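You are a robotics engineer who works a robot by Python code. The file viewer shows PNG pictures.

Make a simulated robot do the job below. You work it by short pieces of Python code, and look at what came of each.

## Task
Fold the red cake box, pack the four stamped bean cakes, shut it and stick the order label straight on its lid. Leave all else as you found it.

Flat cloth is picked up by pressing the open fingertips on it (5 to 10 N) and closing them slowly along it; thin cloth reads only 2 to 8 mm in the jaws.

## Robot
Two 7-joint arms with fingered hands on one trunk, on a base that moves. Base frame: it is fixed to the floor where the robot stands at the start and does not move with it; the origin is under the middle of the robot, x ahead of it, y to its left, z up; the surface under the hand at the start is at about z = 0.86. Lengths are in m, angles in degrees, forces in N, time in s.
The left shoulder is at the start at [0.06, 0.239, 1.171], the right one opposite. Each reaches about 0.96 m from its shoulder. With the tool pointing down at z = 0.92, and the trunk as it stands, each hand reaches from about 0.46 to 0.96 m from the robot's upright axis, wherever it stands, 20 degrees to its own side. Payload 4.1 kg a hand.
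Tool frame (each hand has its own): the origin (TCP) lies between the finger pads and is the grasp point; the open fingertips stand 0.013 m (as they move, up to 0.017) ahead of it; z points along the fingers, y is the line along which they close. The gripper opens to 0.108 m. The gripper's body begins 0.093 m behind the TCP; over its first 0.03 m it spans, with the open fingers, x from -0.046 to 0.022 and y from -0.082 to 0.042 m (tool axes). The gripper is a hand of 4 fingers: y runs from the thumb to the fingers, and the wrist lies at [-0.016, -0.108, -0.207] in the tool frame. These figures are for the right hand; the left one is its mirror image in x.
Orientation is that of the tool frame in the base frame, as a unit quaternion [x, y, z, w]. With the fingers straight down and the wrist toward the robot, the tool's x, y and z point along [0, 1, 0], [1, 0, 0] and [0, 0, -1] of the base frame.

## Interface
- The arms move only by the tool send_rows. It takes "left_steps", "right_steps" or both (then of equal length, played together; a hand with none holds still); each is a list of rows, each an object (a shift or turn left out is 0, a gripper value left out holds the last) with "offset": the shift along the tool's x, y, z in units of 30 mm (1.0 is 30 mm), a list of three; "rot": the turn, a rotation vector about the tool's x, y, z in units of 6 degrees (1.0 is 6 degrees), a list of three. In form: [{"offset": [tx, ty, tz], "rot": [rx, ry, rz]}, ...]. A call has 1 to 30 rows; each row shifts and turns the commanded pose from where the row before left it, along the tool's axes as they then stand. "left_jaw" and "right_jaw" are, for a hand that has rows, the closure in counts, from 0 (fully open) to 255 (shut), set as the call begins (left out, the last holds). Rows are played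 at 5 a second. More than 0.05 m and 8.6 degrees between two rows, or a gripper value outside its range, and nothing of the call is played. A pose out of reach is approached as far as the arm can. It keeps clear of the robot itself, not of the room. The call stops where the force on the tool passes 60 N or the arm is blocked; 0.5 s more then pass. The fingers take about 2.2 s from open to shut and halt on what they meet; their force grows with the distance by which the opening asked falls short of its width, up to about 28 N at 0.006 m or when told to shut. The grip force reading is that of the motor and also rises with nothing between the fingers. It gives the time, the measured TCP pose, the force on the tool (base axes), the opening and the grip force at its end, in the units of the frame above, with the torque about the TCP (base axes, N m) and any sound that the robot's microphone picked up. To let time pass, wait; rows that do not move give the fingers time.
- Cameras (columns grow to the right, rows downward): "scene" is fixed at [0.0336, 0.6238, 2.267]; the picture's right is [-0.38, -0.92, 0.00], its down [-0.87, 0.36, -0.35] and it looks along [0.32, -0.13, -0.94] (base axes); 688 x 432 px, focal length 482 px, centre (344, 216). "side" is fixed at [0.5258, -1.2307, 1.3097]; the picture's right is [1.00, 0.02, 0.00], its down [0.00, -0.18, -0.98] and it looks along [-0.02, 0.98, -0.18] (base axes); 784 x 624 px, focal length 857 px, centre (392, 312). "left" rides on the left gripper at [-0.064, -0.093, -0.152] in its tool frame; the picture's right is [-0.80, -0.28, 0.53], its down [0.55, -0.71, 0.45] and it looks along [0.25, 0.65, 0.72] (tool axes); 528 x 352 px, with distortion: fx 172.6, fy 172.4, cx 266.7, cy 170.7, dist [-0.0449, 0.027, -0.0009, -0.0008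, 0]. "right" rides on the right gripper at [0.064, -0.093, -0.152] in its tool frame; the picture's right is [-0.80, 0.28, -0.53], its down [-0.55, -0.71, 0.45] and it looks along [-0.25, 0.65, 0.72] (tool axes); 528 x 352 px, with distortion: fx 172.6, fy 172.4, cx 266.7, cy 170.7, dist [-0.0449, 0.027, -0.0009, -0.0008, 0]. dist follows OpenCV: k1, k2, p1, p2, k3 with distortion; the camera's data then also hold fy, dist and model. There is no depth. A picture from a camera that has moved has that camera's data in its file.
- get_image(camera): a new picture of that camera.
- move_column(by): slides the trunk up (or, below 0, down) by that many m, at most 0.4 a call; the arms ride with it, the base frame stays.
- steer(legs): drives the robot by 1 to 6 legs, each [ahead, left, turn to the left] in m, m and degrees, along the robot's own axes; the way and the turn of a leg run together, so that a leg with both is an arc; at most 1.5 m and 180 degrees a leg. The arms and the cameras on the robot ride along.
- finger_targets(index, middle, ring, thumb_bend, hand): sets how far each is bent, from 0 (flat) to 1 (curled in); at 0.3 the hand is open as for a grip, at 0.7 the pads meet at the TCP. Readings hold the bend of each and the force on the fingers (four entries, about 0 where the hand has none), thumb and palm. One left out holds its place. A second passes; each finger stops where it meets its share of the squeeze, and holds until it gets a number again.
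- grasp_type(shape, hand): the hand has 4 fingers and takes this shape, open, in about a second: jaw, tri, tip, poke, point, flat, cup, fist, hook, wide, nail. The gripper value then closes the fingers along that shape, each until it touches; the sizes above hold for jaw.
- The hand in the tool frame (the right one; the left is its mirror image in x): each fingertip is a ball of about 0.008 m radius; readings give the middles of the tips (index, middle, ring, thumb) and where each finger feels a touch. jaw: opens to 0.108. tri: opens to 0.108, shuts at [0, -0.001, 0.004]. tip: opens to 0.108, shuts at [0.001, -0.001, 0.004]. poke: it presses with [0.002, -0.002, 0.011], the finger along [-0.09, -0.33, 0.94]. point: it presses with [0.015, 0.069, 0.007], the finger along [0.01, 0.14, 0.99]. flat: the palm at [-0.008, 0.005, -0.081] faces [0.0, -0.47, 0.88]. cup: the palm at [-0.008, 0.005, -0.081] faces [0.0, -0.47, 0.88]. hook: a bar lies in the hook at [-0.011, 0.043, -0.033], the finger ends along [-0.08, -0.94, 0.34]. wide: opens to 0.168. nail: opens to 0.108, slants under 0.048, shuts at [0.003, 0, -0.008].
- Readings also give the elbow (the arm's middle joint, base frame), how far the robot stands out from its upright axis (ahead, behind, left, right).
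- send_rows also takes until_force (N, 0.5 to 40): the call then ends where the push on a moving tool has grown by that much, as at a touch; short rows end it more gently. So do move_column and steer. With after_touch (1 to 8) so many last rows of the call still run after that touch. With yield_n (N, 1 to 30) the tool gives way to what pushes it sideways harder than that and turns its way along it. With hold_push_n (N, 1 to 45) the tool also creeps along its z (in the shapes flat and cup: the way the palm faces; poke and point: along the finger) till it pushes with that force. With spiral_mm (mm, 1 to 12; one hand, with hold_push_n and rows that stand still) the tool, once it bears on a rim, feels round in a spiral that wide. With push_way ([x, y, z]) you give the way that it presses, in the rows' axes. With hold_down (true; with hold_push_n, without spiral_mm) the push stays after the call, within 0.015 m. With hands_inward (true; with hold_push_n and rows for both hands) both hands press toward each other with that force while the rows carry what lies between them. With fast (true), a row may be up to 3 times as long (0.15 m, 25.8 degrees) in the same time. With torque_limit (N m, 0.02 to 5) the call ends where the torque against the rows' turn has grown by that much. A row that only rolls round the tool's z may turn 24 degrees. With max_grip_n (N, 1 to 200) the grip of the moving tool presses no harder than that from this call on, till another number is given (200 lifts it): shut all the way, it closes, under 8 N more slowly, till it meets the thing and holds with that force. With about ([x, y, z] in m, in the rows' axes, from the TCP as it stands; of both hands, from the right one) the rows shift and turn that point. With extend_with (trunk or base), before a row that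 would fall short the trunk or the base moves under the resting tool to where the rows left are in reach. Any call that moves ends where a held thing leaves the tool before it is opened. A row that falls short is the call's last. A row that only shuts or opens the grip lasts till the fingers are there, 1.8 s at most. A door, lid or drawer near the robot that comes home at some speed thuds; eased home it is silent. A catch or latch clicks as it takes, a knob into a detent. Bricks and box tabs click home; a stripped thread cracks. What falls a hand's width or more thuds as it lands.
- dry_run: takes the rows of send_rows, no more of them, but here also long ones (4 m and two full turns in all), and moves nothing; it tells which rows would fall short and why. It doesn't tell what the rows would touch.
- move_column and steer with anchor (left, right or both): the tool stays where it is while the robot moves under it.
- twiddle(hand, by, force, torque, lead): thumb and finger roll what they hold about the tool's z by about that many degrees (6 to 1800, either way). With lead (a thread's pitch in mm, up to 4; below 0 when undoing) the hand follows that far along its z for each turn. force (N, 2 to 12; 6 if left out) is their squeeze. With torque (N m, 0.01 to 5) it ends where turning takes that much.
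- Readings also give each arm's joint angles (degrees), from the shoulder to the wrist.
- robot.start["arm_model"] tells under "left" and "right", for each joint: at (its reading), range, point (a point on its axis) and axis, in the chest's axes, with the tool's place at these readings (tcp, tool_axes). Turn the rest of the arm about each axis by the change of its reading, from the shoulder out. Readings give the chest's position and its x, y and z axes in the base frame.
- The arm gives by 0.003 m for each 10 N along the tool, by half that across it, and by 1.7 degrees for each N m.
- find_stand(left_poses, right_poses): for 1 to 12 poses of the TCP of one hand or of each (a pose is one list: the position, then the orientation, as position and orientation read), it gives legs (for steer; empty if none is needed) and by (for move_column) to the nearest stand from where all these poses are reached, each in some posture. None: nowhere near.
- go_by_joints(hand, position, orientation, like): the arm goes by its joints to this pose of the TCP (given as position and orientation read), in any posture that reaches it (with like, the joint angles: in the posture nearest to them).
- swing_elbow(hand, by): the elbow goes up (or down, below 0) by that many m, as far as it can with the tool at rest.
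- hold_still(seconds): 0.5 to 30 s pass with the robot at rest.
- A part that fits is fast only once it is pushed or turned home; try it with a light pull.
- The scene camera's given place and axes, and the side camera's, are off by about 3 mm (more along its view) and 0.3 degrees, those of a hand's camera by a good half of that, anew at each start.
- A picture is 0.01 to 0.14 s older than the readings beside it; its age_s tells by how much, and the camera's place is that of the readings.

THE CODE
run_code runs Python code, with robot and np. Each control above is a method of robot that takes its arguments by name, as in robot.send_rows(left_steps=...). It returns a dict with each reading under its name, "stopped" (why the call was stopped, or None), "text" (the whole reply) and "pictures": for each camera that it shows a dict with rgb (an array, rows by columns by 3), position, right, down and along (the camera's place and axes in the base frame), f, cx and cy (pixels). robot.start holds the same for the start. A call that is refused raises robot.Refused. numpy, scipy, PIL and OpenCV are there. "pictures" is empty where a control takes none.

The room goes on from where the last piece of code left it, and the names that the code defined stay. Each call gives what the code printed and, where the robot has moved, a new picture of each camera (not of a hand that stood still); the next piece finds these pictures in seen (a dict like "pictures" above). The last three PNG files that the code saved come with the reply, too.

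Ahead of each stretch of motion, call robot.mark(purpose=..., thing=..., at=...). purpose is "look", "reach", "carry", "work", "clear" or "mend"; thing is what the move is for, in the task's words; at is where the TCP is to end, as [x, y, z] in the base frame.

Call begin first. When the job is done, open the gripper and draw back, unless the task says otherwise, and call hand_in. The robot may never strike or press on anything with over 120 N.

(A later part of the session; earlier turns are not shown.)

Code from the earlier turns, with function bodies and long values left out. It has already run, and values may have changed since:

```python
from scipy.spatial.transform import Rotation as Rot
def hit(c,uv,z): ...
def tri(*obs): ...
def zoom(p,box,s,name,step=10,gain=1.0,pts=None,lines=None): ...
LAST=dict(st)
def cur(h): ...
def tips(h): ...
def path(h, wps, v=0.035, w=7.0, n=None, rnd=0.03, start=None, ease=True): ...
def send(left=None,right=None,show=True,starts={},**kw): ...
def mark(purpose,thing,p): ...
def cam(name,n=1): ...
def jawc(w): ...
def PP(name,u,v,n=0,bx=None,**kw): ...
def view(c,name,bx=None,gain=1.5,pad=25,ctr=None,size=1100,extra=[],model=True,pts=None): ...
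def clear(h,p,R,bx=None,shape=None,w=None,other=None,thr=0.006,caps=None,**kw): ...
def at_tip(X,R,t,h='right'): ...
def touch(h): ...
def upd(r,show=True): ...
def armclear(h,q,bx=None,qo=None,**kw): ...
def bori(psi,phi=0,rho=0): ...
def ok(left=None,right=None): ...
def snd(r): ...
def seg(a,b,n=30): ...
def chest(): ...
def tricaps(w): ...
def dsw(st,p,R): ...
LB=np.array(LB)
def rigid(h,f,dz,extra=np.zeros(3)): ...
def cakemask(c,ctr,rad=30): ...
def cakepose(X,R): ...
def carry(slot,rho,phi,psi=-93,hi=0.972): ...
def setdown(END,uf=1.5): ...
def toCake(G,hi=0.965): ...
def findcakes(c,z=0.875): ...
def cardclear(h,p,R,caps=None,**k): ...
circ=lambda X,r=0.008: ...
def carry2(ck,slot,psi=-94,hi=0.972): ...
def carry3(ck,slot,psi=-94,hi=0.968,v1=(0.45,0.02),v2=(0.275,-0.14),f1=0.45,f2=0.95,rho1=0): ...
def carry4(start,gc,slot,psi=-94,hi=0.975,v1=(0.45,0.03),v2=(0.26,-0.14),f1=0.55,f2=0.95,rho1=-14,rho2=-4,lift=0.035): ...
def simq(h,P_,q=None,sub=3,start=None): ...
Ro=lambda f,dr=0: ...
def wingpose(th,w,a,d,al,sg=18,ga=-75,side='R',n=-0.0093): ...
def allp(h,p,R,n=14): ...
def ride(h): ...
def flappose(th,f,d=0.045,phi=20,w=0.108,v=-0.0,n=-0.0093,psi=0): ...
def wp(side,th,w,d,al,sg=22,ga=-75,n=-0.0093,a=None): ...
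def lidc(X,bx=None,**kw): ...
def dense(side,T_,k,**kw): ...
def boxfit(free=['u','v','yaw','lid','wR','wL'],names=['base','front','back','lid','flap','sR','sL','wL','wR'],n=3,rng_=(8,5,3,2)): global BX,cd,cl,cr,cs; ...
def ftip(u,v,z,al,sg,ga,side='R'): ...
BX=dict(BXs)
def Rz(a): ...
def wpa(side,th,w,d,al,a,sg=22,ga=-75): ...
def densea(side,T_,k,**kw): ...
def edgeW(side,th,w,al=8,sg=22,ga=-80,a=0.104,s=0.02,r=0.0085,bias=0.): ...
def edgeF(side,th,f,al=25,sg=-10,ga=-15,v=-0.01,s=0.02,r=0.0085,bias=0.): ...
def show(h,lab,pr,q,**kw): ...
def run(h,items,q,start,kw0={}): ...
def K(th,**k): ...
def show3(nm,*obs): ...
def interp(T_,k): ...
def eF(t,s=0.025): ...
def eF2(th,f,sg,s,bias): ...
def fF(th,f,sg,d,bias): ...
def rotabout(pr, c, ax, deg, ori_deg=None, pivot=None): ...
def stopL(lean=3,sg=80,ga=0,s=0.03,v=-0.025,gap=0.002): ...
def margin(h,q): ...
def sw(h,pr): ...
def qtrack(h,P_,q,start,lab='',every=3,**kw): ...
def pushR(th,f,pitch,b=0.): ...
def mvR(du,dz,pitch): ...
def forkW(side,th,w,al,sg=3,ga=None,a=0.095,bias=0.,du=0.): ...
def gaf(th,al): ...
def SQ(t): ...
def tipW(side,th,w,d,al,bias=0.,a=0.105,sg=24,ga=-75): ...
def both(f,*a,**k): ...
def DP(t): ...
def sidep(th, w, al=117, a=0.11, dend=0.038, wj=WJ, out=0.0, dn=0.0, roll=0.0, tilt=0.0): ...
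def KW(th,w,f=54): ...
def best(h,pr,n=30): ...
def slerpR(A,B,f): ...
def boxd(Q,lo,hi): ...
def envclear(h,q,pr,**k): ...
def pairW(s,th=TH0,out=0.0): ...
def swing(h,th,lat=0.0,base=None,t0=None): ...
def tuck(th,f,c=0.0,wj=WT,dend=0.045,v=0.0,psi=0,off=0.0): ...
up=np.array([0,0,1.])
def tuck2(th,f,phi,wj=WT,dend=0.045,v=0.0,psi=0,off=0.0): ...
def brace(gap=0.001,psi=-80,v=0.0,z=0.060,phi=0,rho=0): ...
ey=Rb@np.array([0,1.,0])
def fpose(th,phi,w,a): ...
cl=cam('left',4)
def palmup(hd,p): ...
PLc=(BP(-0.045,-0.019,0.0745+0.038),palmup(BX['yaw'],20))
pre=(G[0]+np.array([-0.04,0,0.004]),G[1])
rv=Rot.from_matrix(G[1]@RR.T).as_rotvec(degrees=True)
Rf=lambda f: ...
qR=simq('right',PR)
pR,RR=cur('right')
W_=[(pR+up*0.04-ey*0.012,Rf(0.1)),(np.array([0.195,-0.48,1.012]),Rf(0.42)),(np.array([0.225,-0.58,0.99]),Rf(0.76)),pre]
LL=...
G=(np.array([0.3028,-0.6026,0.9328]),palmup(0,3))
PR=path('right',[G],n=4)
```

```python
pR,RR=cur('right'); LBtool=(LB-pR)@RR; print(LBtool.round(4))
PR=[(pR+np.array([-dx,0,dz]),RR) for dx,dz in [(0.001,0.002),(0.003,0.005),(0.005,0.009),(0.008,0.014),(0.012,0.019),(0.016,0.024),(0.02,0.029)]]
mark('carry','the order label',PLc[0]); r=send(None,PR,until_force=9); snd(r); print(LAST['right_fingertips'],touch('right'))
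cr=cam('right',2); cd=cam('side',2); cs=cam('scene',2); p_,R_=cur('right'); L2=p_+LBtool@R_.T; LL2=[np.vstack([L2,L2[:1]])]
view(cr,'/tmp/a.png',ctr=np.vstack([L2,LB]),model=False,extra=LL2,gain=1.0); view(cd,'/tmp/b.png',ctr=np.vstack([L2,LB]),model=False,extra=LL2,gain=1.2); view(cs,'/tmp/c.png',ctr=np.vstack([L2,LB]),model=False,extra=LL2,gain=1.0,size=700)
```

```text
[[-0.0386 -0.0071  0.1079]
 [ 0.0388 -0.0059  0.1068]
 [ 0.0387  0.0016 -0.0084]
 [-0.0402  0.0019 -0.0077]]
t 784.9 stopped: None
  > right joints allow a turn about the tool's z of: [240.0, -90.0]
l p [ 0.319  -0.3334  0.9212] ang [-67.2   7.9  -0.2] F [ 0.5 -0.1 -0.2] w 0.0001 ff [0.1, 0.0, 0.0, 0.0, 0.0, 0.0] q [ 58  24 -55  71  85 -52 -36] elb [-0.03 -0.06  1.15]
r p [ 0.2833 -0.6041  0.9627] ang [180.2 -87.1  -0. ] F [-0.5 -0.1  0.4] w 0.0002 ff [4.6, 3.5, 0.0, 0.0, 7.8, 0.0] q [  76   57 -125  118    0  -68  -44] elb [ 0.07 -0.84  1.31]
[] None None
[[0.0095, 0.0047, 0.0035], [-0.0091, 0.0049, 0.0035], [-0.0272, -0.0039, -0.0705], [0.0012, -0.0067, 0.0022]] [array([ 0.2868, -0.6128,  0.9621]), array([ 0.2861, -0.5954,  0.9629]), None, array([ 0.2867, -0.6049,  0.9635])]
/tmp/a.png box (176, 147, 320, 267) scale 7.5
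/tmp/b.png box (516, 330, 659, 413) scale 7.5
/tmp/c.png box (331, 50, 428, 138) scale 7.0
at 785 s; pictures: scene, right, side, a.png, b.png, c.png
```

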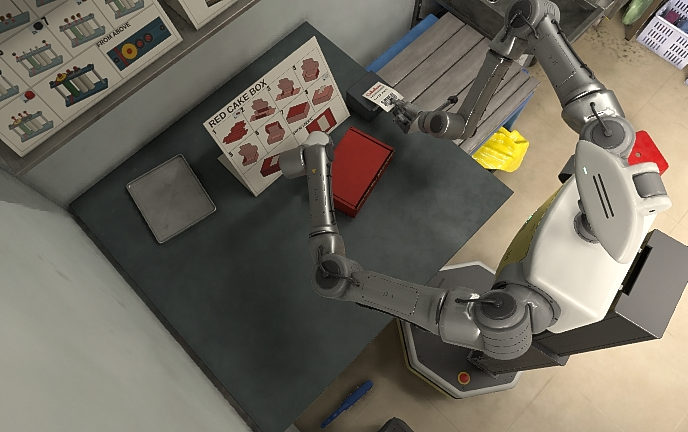

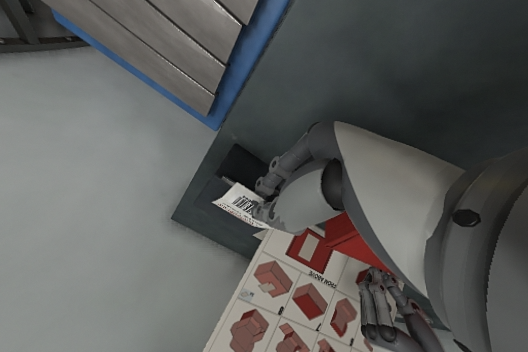

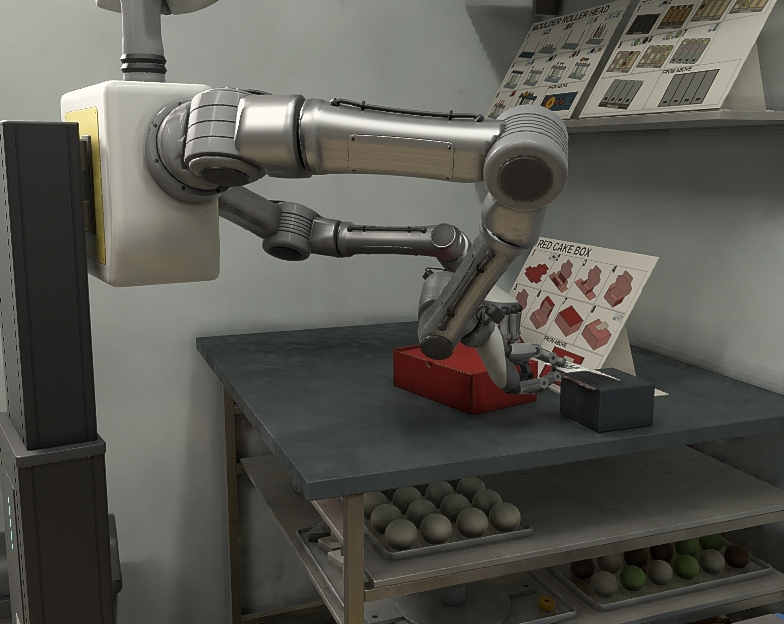

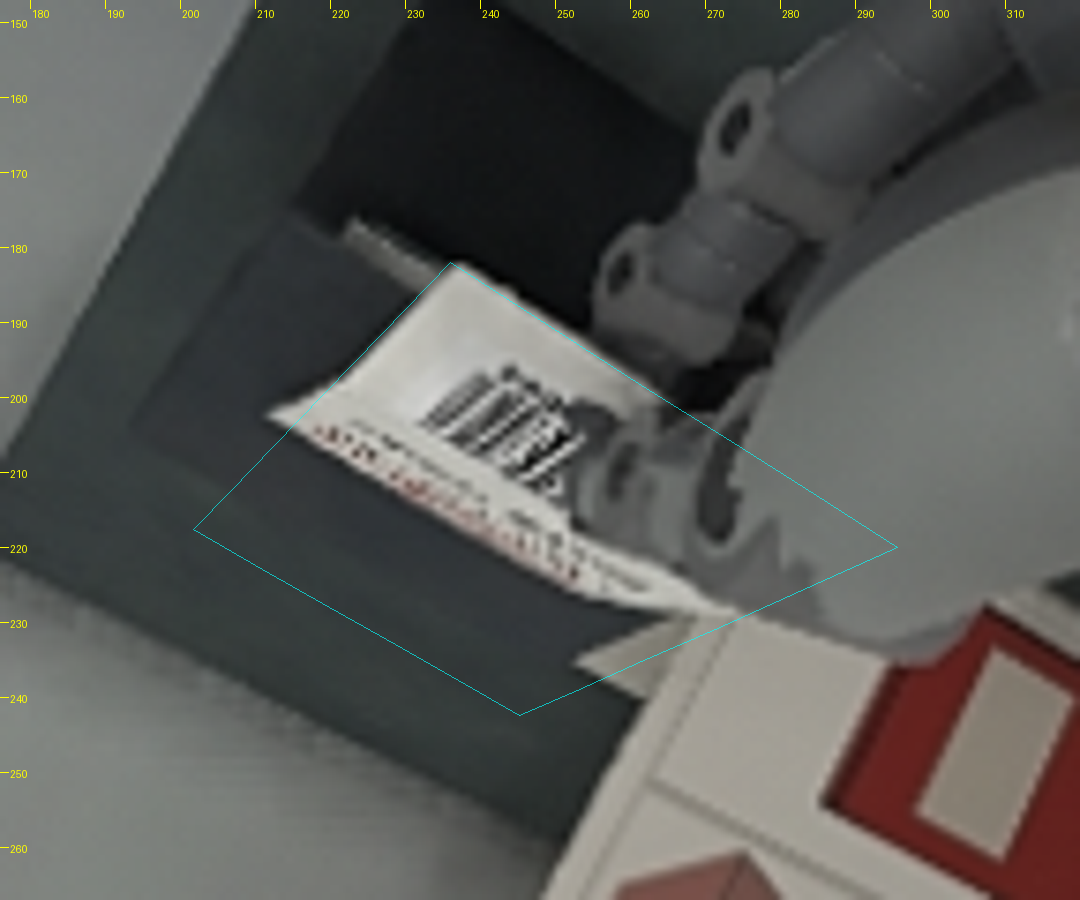

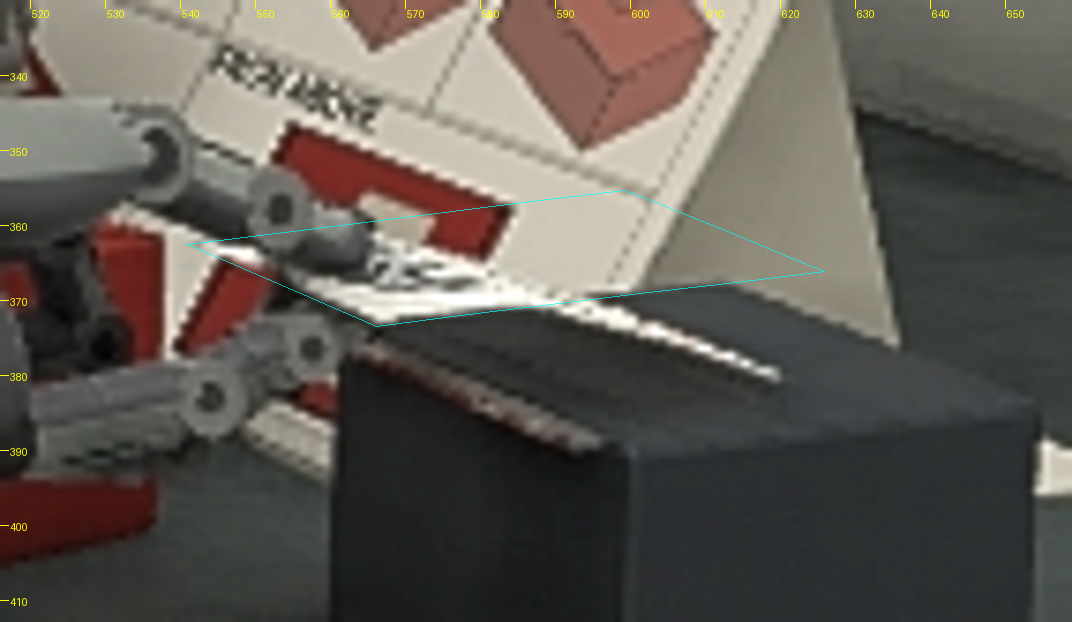

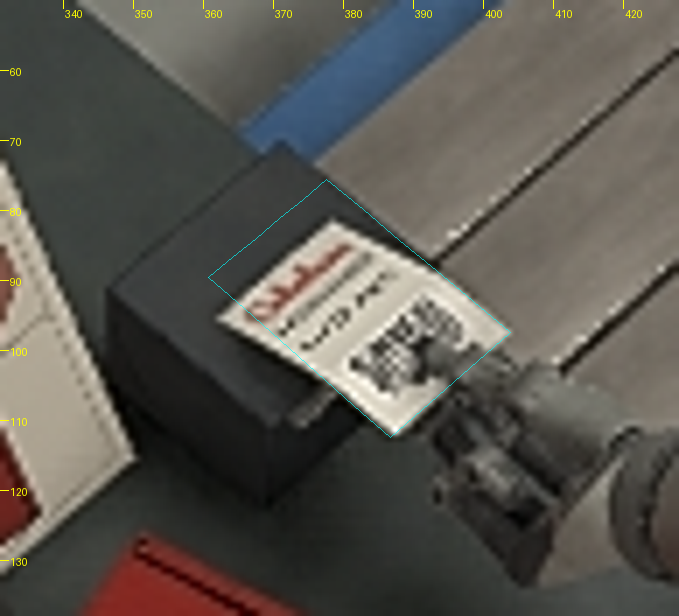

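```python
BX['front']=87
boxfit(free=['u','v','yaw','front','back'],names=['base','front','back','sR','sL'],n=4,rng_=(4,3,2))
BX['lid']=91.5+90-BX['back']
view(cs,'/tmp/a.png',size=1000,gain=1.2); view(cl,'/tmp/b.png',size=1000); view(cd,'/tmp/c.png',size=1000)
```

```text
{'u': 0.2233, 'v': -0.3683, 'yaw': 14.0, 'front': 91.1, 'back': 84.2} n 304 med 0.42
theta 88.0
/tmp/a.png box (286, 100, 420, 243) scale 7.0
/tmp/b.png box (241, 29, 528, 352) scale 3.0
/tmp/c.png box (367, 313, 563, 440) scale 5.0
at 785 s; pictures: a.png, b.png, c.png
```

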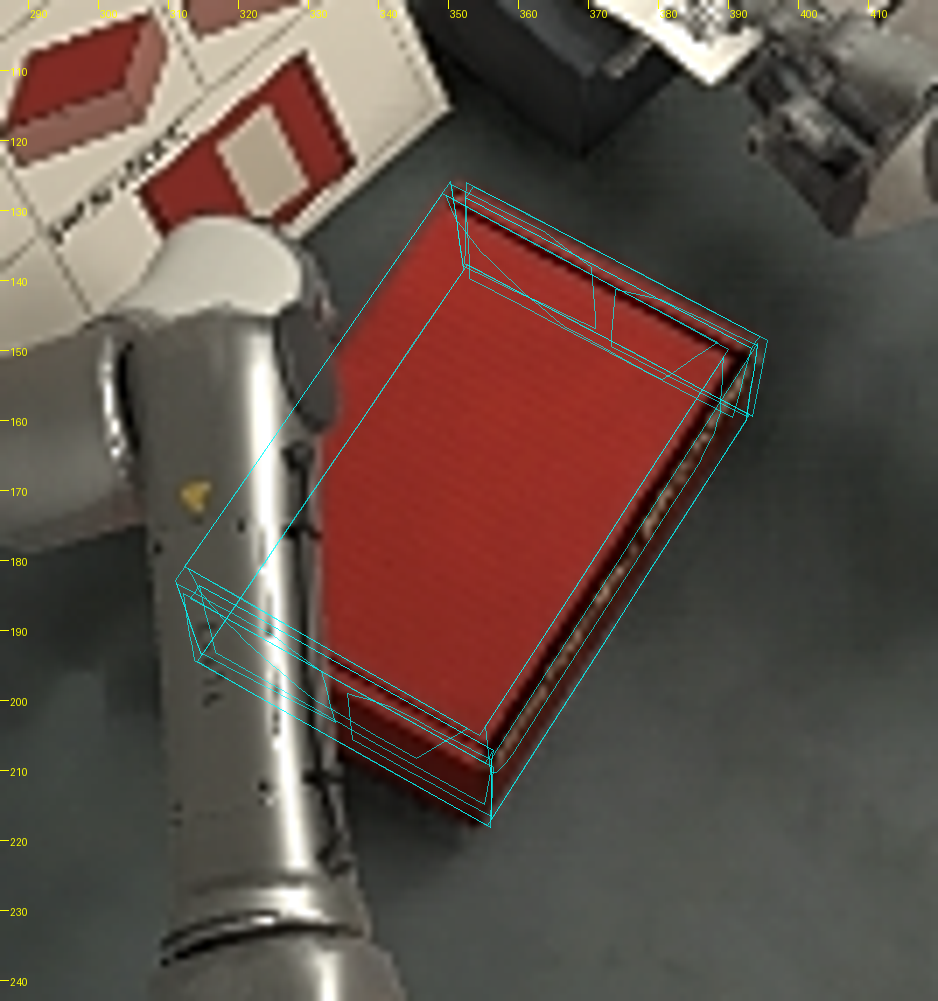

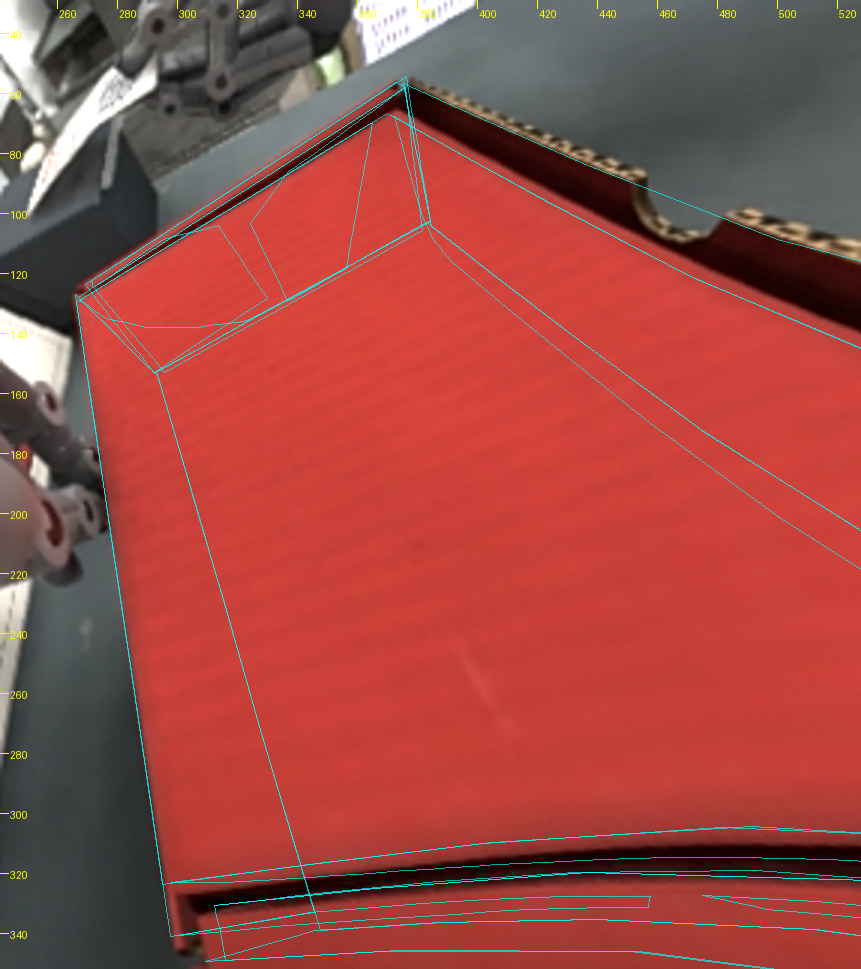

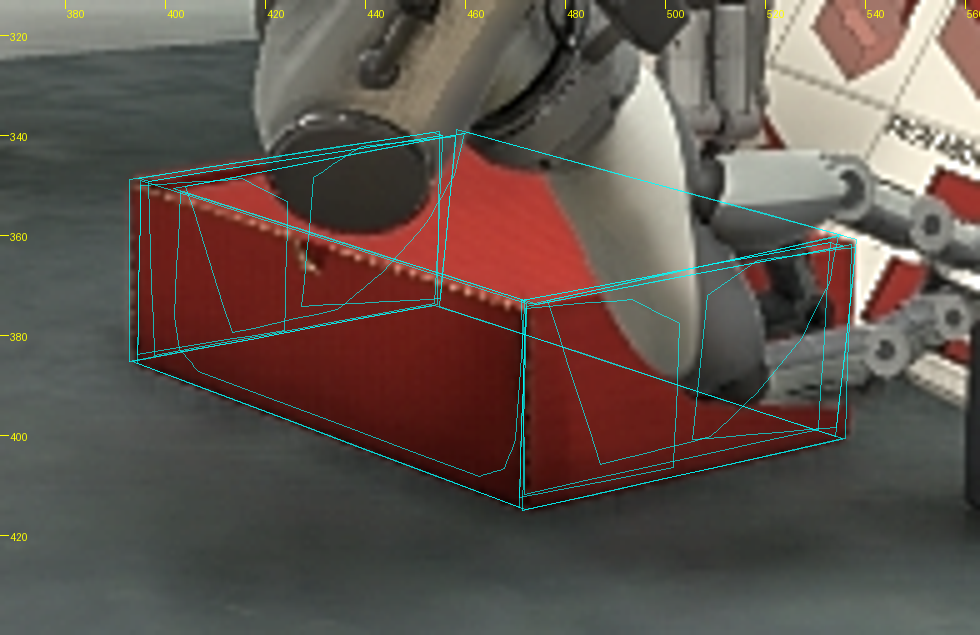

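```python
c3=[hit(cs,(286+x/7,100+y/7),z) for (x,y),z in [((449,198),0.9365),((736,353),0.9335),((482,739),0.9335)]]
print(np.round(c3,4),np.linalg.norm(c3[0]-c3[1]),np.linalg.norm(c3[2]-c3[1]),np.degrees(np.arctan2(*(c3[0]-c3[1])[[1,0]])),np.degrees(np.arctan2(*(c3[2]-c3[1])[[1,0]]))-90)
LC=(c3[0]+c3[2])/2; print('lid centre',LC.round(4))
BX.update(u=0.2252,v=-0.3677,yaw=14.2,back=86.5,front=89); BX['lid']=91.5+90-BX['back']; print(PP('lid',0.151+0.0745,0,0.0).round(4))
Rb=Rz(BX['yaw']); ey=Rb@np.array([0,1.,0]); ex=Rb@np.array([1.,0,0])
TG=PP('lid',0.151+0.0745,-0.020,0); TG[2]=0.9355
HOV=(TG-ex*0.042+up*0.075,palmup(BX['yaw']-0.4,3))
pR,RR=cur('right')
PR=path('right',[(pR+np.array([-0.02,0.02,0.05]),RR),HOV],v=0.025,w=4,rnd=0.05); qR=simq('right',PR)
for i in range(0,len(PR),2): print(i,qR[i][0].round(0),'sw%.3f'%sw('right',PR[i]),PR[i][0].round(3),clear('right',*PR[i],caps=tricaps(0),thr=0.02),armclear('right',qR[i][0]))
if ok(None,PR):
    mark('carry','the order label',TG-ex*0.042+up*0.03); r=send(None,PR); print(LAST['right_fingertips'],(cur('right')[0]-HOV[0]).round(4))
    cr=cam('right',2); cd=cam('side',3); cs=cam('scene',3); cl=cam('left',2); p_,R_=cur('right'); L2=p_+LBtool@R_.T; LL2=[np.vstack([L2,L2[:1]])]
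    TL=np.array([TG+ex*a+ey*b for a,b in [(0.058,0.039),(0.058,-0.039),(-0.058,-0.039),(-0.058,0.039),(0.058,0.039)]])
    view(cr,'/tmp/a.png',ctr=np.vstack([L2,TL]),model=False,extra=LL2+[TL],gain=1.0); view(cd,'/tmp/b.png',ctr=np.vstack([L2,TL]),model=False,extra=LL2+[TL],gain=1.2); view(cl,'/tmp/c.png',ctr=np.vstack([L2,TL]),model=False,extra=LL2+[TL],gain=1.0)
```

```text
[[ 0.3269 -0.453   0.9365]
 [ 0.1823 -0.4889  0.9335]
 [ 0.132  -0.2781  0.9335]] 0.14895968795575623 0.21666639761550718 13.919377796887696 13.441294762510438
lid centre [ 0.2294 -0.3656  0.935 ]
[ 0.2316 -0.3661  0.934 ]
0 [  77.   57. -125.  120.    1.  -70.  -45.] sw0.414 [ 0.279 -0.6    0.973] | other r1-i1 200 arm: table 147 box 155(sR) other 269 wall 882
2 [  80.   57. -124.  126.    5.  -74.  -46.] sw0.390 [ 0.263 -0.579  1.007] | other r1-i1 188 arm: table 180 box 184(sR) other 257 wall 861
4 [  81.   53. -123.  128.    6.  -77.  -47.] sw0.383 [ 0.247 -0.539  1.012] | other r1-i1 165 arm: table 186 box 190(sR) other 241 wall 832
6 [  81.   48. -122.  128.    8.  -80.  -47.] sw0.382 [ 0.231 -0.495  1.012] | other m3-palm 133 arm: table 185 box 193(front) other 224 wall 799
8 [  82.   42. -121.  128.    9.  -82.  -47.] sw0.385 [ 0.216 -0.451  1.011] | other m3-palm 109 arm: table 184 box 197(front) other 211 wall 766
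10 [  82.   37. -119.  126.   11.  -84.  -48.] sw0.392 [ 0.2   -0.407  1.011] | other m3-palm 100 arm: table 184 box 199(front) other 196 wall 733
t 787.8 stopped: None
  > right joints allow a turn about the tool's z of: [270.0, -100.0]
l p [ 0.3186 -0.3338  0.9226] ang [-67.2   8.   -0.2] F [ 0.5 -0.2  0. ] w 0.0001 ff [0.0, 0.0, 0.0, 0.1, 0.1, 0.1] q [ 58  24 -55  71  85 -52 -35] elb [-0.03 -0.06  1.15]
r p [ 0.1946 -0.3928  1.0118] ang [-166.3  -86.9    0.2] F [-0.2  0.1 -0.4] w 0.0002 ff [4.3, 3.5, 0.0, 0.1, 7.8, 0.1] q [  83   36 -119  128   12  -85  -48] elb [ 0.12 -0.69  1.3 ]
[[0.0099, 0.0046, 0.0035], [-0.0091, 0.0049, 0.0035], [-0.0272, -0.0039, -0.0705], [0.0012, -0.0067, 0.0022]] [-0.0011  0.0029  0.0013]
/tmp/a.png box (177, 110, 330, 267) scale 7.0
/tmp/b.png box (411, 284, 537, 389) scale 8.5
/tmp/c.png box (201, 0, 465, 219) scale 4.0
at 788 s; pictures: scene, right, side, a.png, b.png, c.png
```

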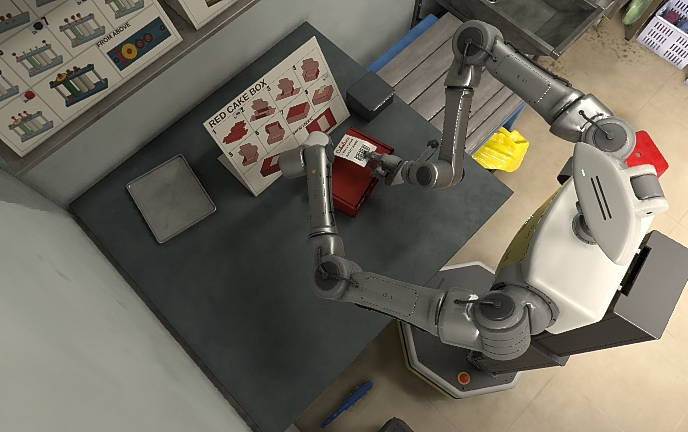

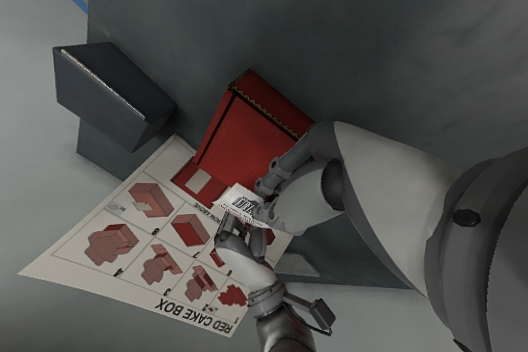

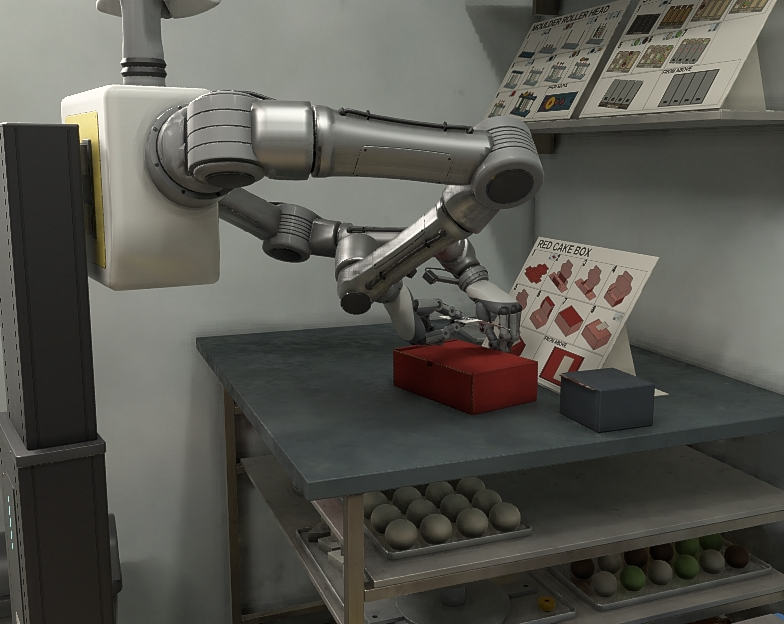

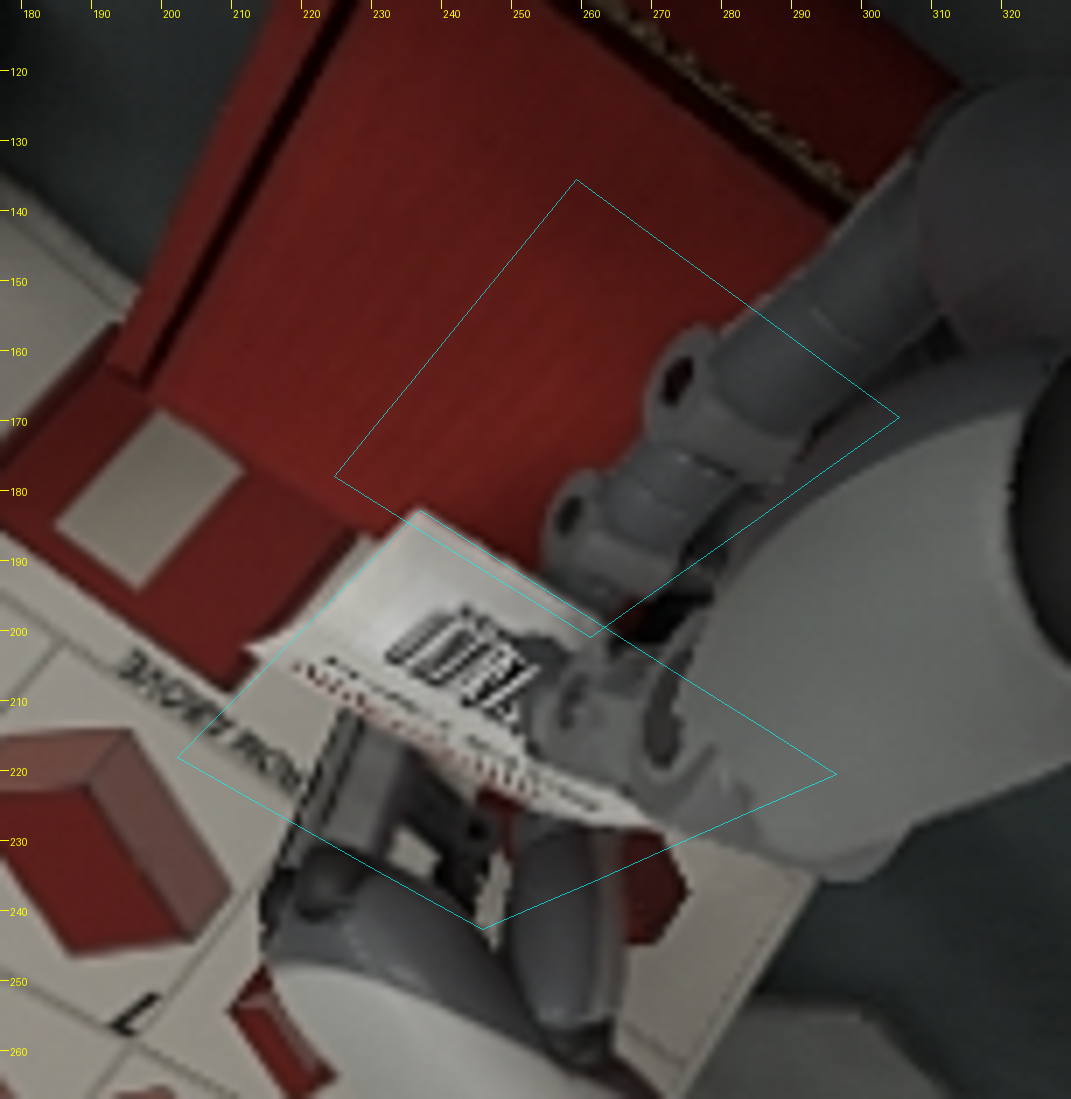

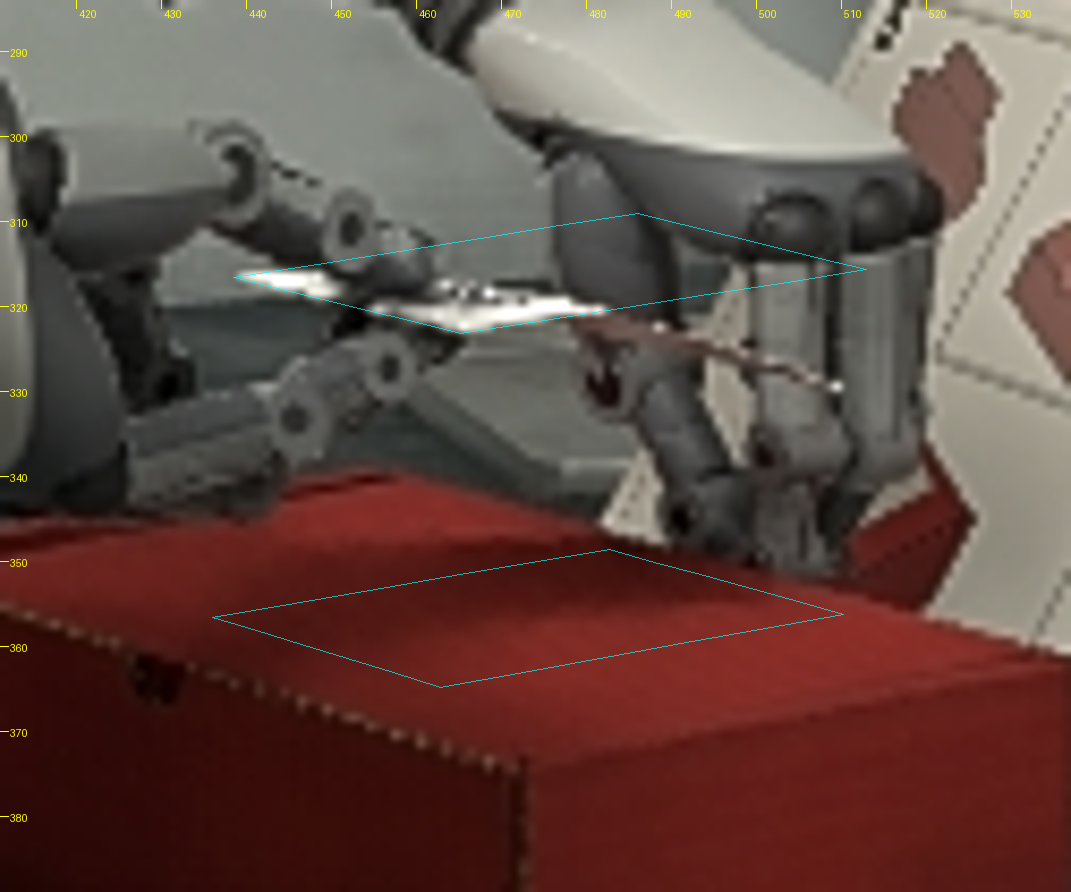

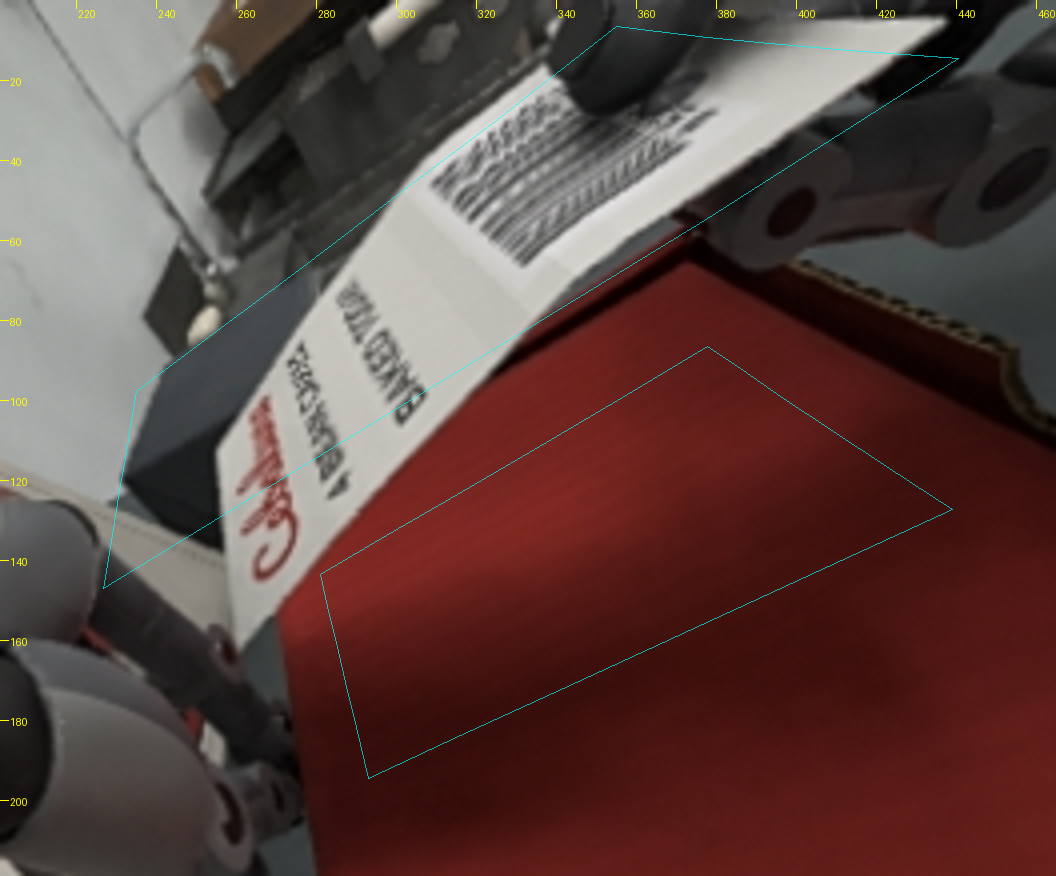

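```python
zoom(cs,(325,115,400,215),10,'/tmp/a.png',step=10,gain=1.0,lines=[TL])
zoom(cl,(230,0,460,180),5,'/tmp/b.png',step=10,gain=1.3)
zoom(cr,(200,170,290,240),12,'/tmp/c.png',step=10,gain=1.3)
```

```text
at 788 s; pictures: a.png, b.png, c.png
```

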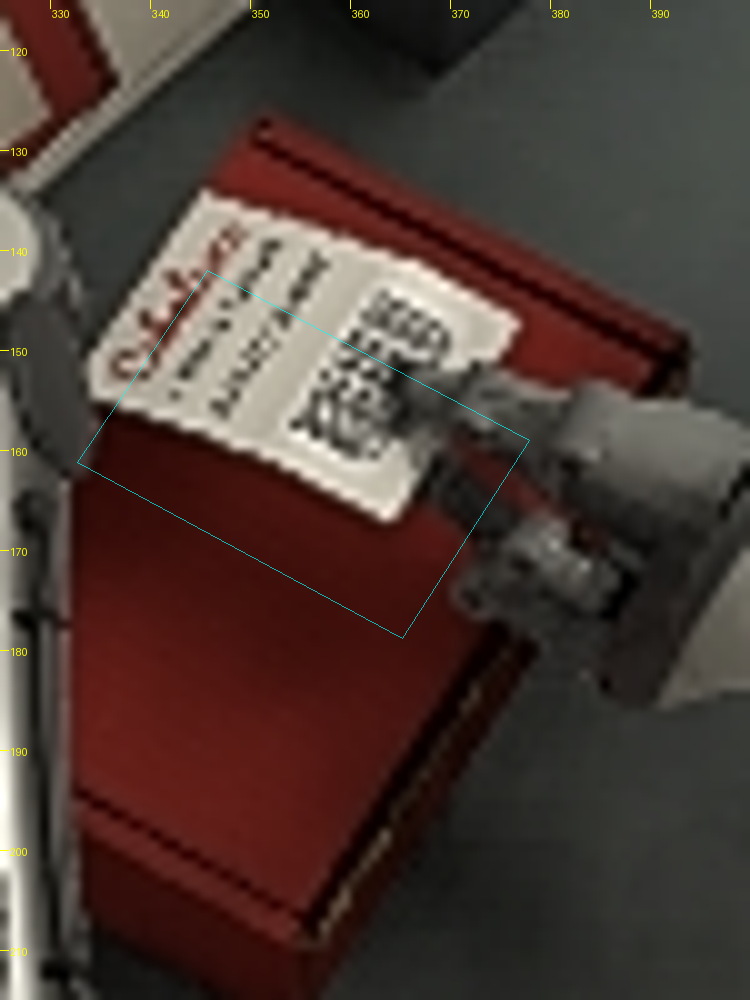

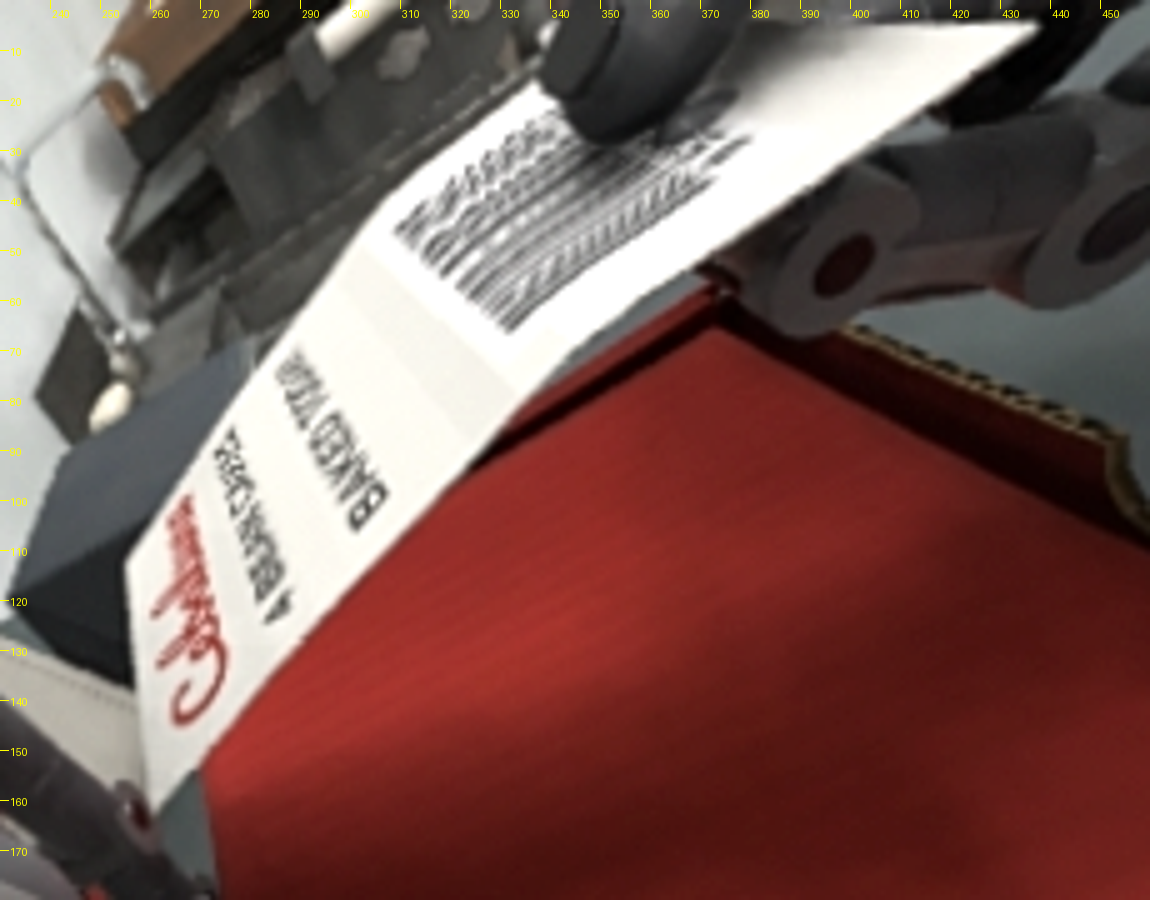

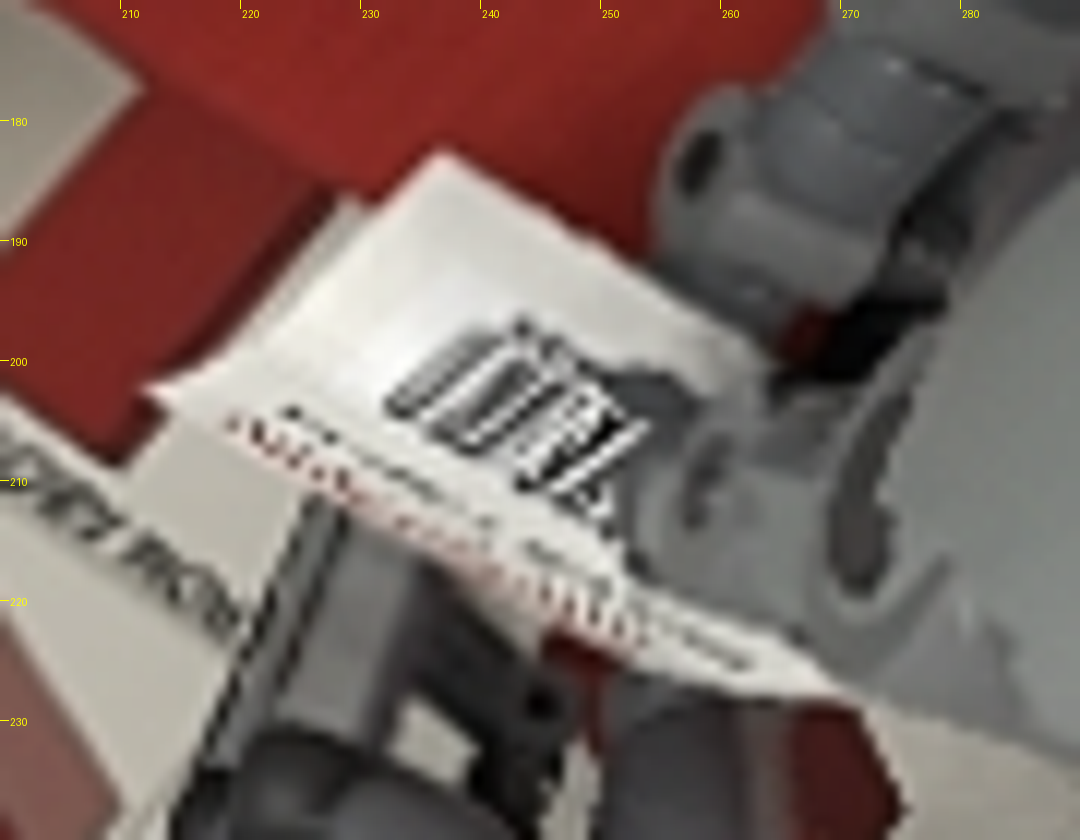

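```python
obs={'farR':[(cs,(345.2,133.7)),(cl,(254.7,112.3)),(cr,(211.3,202.4)),(cd,(510.2,329.6))],
'farL':[(cs,(332.6,154.6)),(cl,(260.5,164))],
'nearR':[(cs,(377.3,147.2)),(cr,(236.8,182.1)),(cd,(465.3,323))],
'nearL':[(cs,(364.2,167.5)),(cl,(438,4.5)),(cd,(438.6,316.5))]}
LP={}
for k,o in obs.items():
    X,e=tri(*o); LP[k]=X; print(k,((X-TG)@Rb).round(4),np.round(e,4),'tool',((X-cur('right')[0])@cur('right')[1]).round(4))
hd=lambda a: np.degrees(np.arctan2(a[1],a[0]))
print('right edge',hd(LP['farR']-LP['nearR']),'left edge',hd(LP['farL']-LP['nearL']),'near',hd(LP['nearL']-LP['nearR'])-90,'far',hd(LP['farL']-LP['farR'])-90)
for nm,o in {'lidFR':[(cs,(391.0,150.5)),(cl,(372.5,65))],'lidBR':[(cs,(350.3,128.6)),(cr,(197.5,165.8))]}.items():
    X,e=tri(*o); print(nm,((X-TG)@Rb).round(4),np.round(e,4))
```

```text
farR [ 0.0584 -0.0377  0.0518] [0.0007 0.0011 0.0005 0.0011] tool [0.0398 0.0192 0.1023]
farL [0.0553 0.0432 0.0537] [0.0011 0.0011] tool [-0.0411  0.0172  0.0983]
nearR [-0.052  -0.0362  0.0755] [0.0004 0.0002 0.0006] tool [ 0.0394  0.0014 -0.0092]
nearL [-0.052   0.0401  0.0761] [0.0012 0.0013 0.0003] tool [-0.0369  0.0006 -0.0099]
right edge 13.407121232883775 left edge 15.852742058128106 near 14.144251067167204 far 16.385232976991034
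lidFR [-0.0769 -0.088  -0.0043] [0.0004 0.0004]
lidBR [ 0.0706 -0.088  -0.0006] [0.0002 0.0002]
at 788 s; pictures: none, as the robot has not moved
```

```python
HD=13.6; ZL=0.935
FE=TG+ex*0.055-ey*0.001; FE[2]=ZL
def lay(p,e=None,h=None,D=None):
    R=palmup(HD,p)
    if h is None: a=np.radians(p+11.5); hor=0.101*np.cos(a); h=0.101*np.sin(a)+e
    else: hor=np.sqrt(D*D-h*h)
    return at_tip(FE-ex*hor+up*h,R,(0,-0.001,0.003))
PR=[lay(5,0.047),lay(9,0.034),lay(13,0.019),lay(16.5,0.007),lay(19,0.0),lay(21.5,h=0.046,D=0.1015),lay(24.5,h=0.039,D=0.102),lay(26.5,h=0.033,D=0.1018),lay(27,h=0.031,D=0.1015)]
print((PR[0][0]-cur('right')[0]).round(4))
qR=simq('right',PR)
for i,x in enumerate(PR): print(i,qR[i][0].round(0),'sw%.3f'%sw('right',x),((x[0]-TG)@Rb).round(4),clear('right',*x,caps=tricaps(0.0),thr=0.012))
WL=0.034
def dab(xc,z,w=WL):   # xc: middle between index and middle finger along the label, from TG
    return (TG+ex*xc-ey*0.001+up*(z+0.0125),bori(-90,-1.5))
pL,RL=cur('left'); H_=dab(0.0355,0.022)
PL=path('left',[(pL+up*0.05+ex*0.003,slerpR(RL,H_[1],0.4)),(H_[0]+up*0.022+ex*0.015,H_[1]),H_],n=len(PR)+1,rnd=0.025)
qL=simq('left',PL)
for i,x in enumerate(PL): print(i,qL[i][0].round(0),'e%.3f sw%.3f'%(qL[i][1],sw('left',x)),((x[0]-TG)@Rb).round(4),clear('left',*x,caps=tricaps(WL),thr=0.008,other=PR[min(i,len(PR)-1)]),armclear('left',qL[i][0],qo=qR[min(i,len(PR)-1)][0]))
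print(ok(PL,PR))
for xc in (0.0355,-0.003,-0.041): 
    x=dab(xc,0); print(xc,simq('left',[x],q=qL[-1][0],start=PL[-1])[-1][0].round(0),clear('left',*x,caps=tricaps(WL),thr=0.003,other=PR[-1]))
```

```text
[-0.0015 -0.0046 -0.0018]
0 [  83.   36. -118.  128.   14.  -83.  -49.] sw0.390 [-0.0449 -0.001   0.0745] | other m3-palm 103
1 [  84.   37. -117.  128.   18.  -79.  -50.] sw0.397 [-0.0427 -0.001   0.0684] | other t3-palm 102
2 [  85.   37. -116.  127.   23.  -76.  -52.] sw0.407 [-0.0401 -0.001   0.0601] | other t3-palm 99
3 [  86.   38. -116.  126.   27.  -73.  -54.] sw0.417 [-0.0373 -0.001   0.0538] | other t3-palm 97
4 [  86.   38. -115.  125.   30.  -70.  -56.] sw0.424 [-0.0352 -0.001   0.0508] | other t3-palm 95
5 [  87.   38. -115.  125.   33.  -69.  -57.] sw0.428 [-0.0386 -0.001   0.0457] m1-front 10, m2-front 11, | other t3-palm 99
6 [  87.   38. -114.  125.   37.  -67.  -59.] sw0.432 [-0.0424 -0.001   0.0388] m1-front 7, m2-front 8, | other t3-i1 104
7 [  87.   38. -114.  124.   39.  -66.  -60.] sw0.437 [-0.0444 -0.001   0.0329] i1-front 9, i2-front 10, m1-front 4, m2-front 4, r1-front 12, m2-lid 9, m2-flap 9, | other t3-i1 106
8 [  87.   38. -114.  124.   39.  -65.  -60.] sw0.438 [-0.0448 -0.001   0.031 ] i1-front 8, i2-front 8, m1-front 3, m2-front 2, r1-front 10, r2-front 11, i2-lid 11, m2-lid 7, m3-lid 10, i2-flap 11, m2-flap 7, | other t3-i1 106
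0 [ 59.  24. -55.  71.  85. -53. -36.] e0.000 sw0.671 [ 0.0927  0.0299 -0.0054] i2-back 5, i3-back 3, t3-back 8, i2-lid 5, i3-lid 3, | other palm-t3 104 arm: table 211 box 139(back) other 142 wall 338
1 [ 61.  25. -55.  71.  86. -55. -35.] e0.000 sw0.672 [0.0936 0.0299 0.0095] i3-back 6, i3-lid 6, | other palm-t3 105 arm: table 229 box 156(back) other 153 wall 338
2 [ 62.  25. -55.  72.  86. -57. -35.] e0.000 sw0.672 [0.0932 0.0291 0.0234] | other i1-t3 104 arm: table 245 box 172(back) other 166 wall 338
3 [ 63.  25. -55.  73.  86. -59. -34.] e0.000 sw0.671 [0.0892 0.026  0.0344] | other i1-t3 97 arm: table 252 box 185(back) other 162 wall 339
4 [ 64.  25. -56.  74.  86. -60. -32.] e0.000 sw0.668 [0.0815 0.0204 0.0425] | other i2-t3 87 arm: table 258 box 195(back) other 148 wall 341
5 [ 65.  25. -57.  76.  85. -61. -30.] e0.000 sw0.663 [0.0704 0.0127 0.0479] | other i2-t3 80 arm: table 262 box 203(back) other 132 wall 343
6 [ 66.  25. -58.  78.  84. -62. -29.] e0.000 sw0.659 [0.0588 0.0048 0.0528] | other i3-t3 73 arm: table 266 box 210(back) other 115 wall 346
7 [ 66.  24. -59.  79.  84. -63. -27.] e0.000 sw0.654 [ 0.0485 -0.0002  0.0512] | other i3-t3 66 arm: table 265 box 211(back) other 100 wall 348
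8 [ 65.  25. -59.  81.  82. -62. -26.] e0.000 sw0.648 [ 0.0397 -0.001   0.0407] | other i3-t3 58 arm: table 258 box 200(lid) other 87 wall 345
9 [ 64.  25. -60.  81.  82. -62. -26.] e0.000 sw0.645 [ 0.0355 -0.001   0.0345] | other i3-t3 54 arm: table 254 box 194(lid) other 82 wall 344
True
0.0355 [ 63.  24. -61.  80.  81. -60. -27.] i3-lid -1, m3-lid -1, t3-lid 2, | other i2-t3 55
-0.003 [ 60.  26. -62.  90.  76. -60. -20.] i3-lid 0, m3-lid -0, | other i2-i3 22
-0.041 [ 58.  28. -63.  98.  72. -60. -13.] i3-lid 1, m3-lid 1, | other i3-i3 3
at 788 s; pictures: scene, side
```

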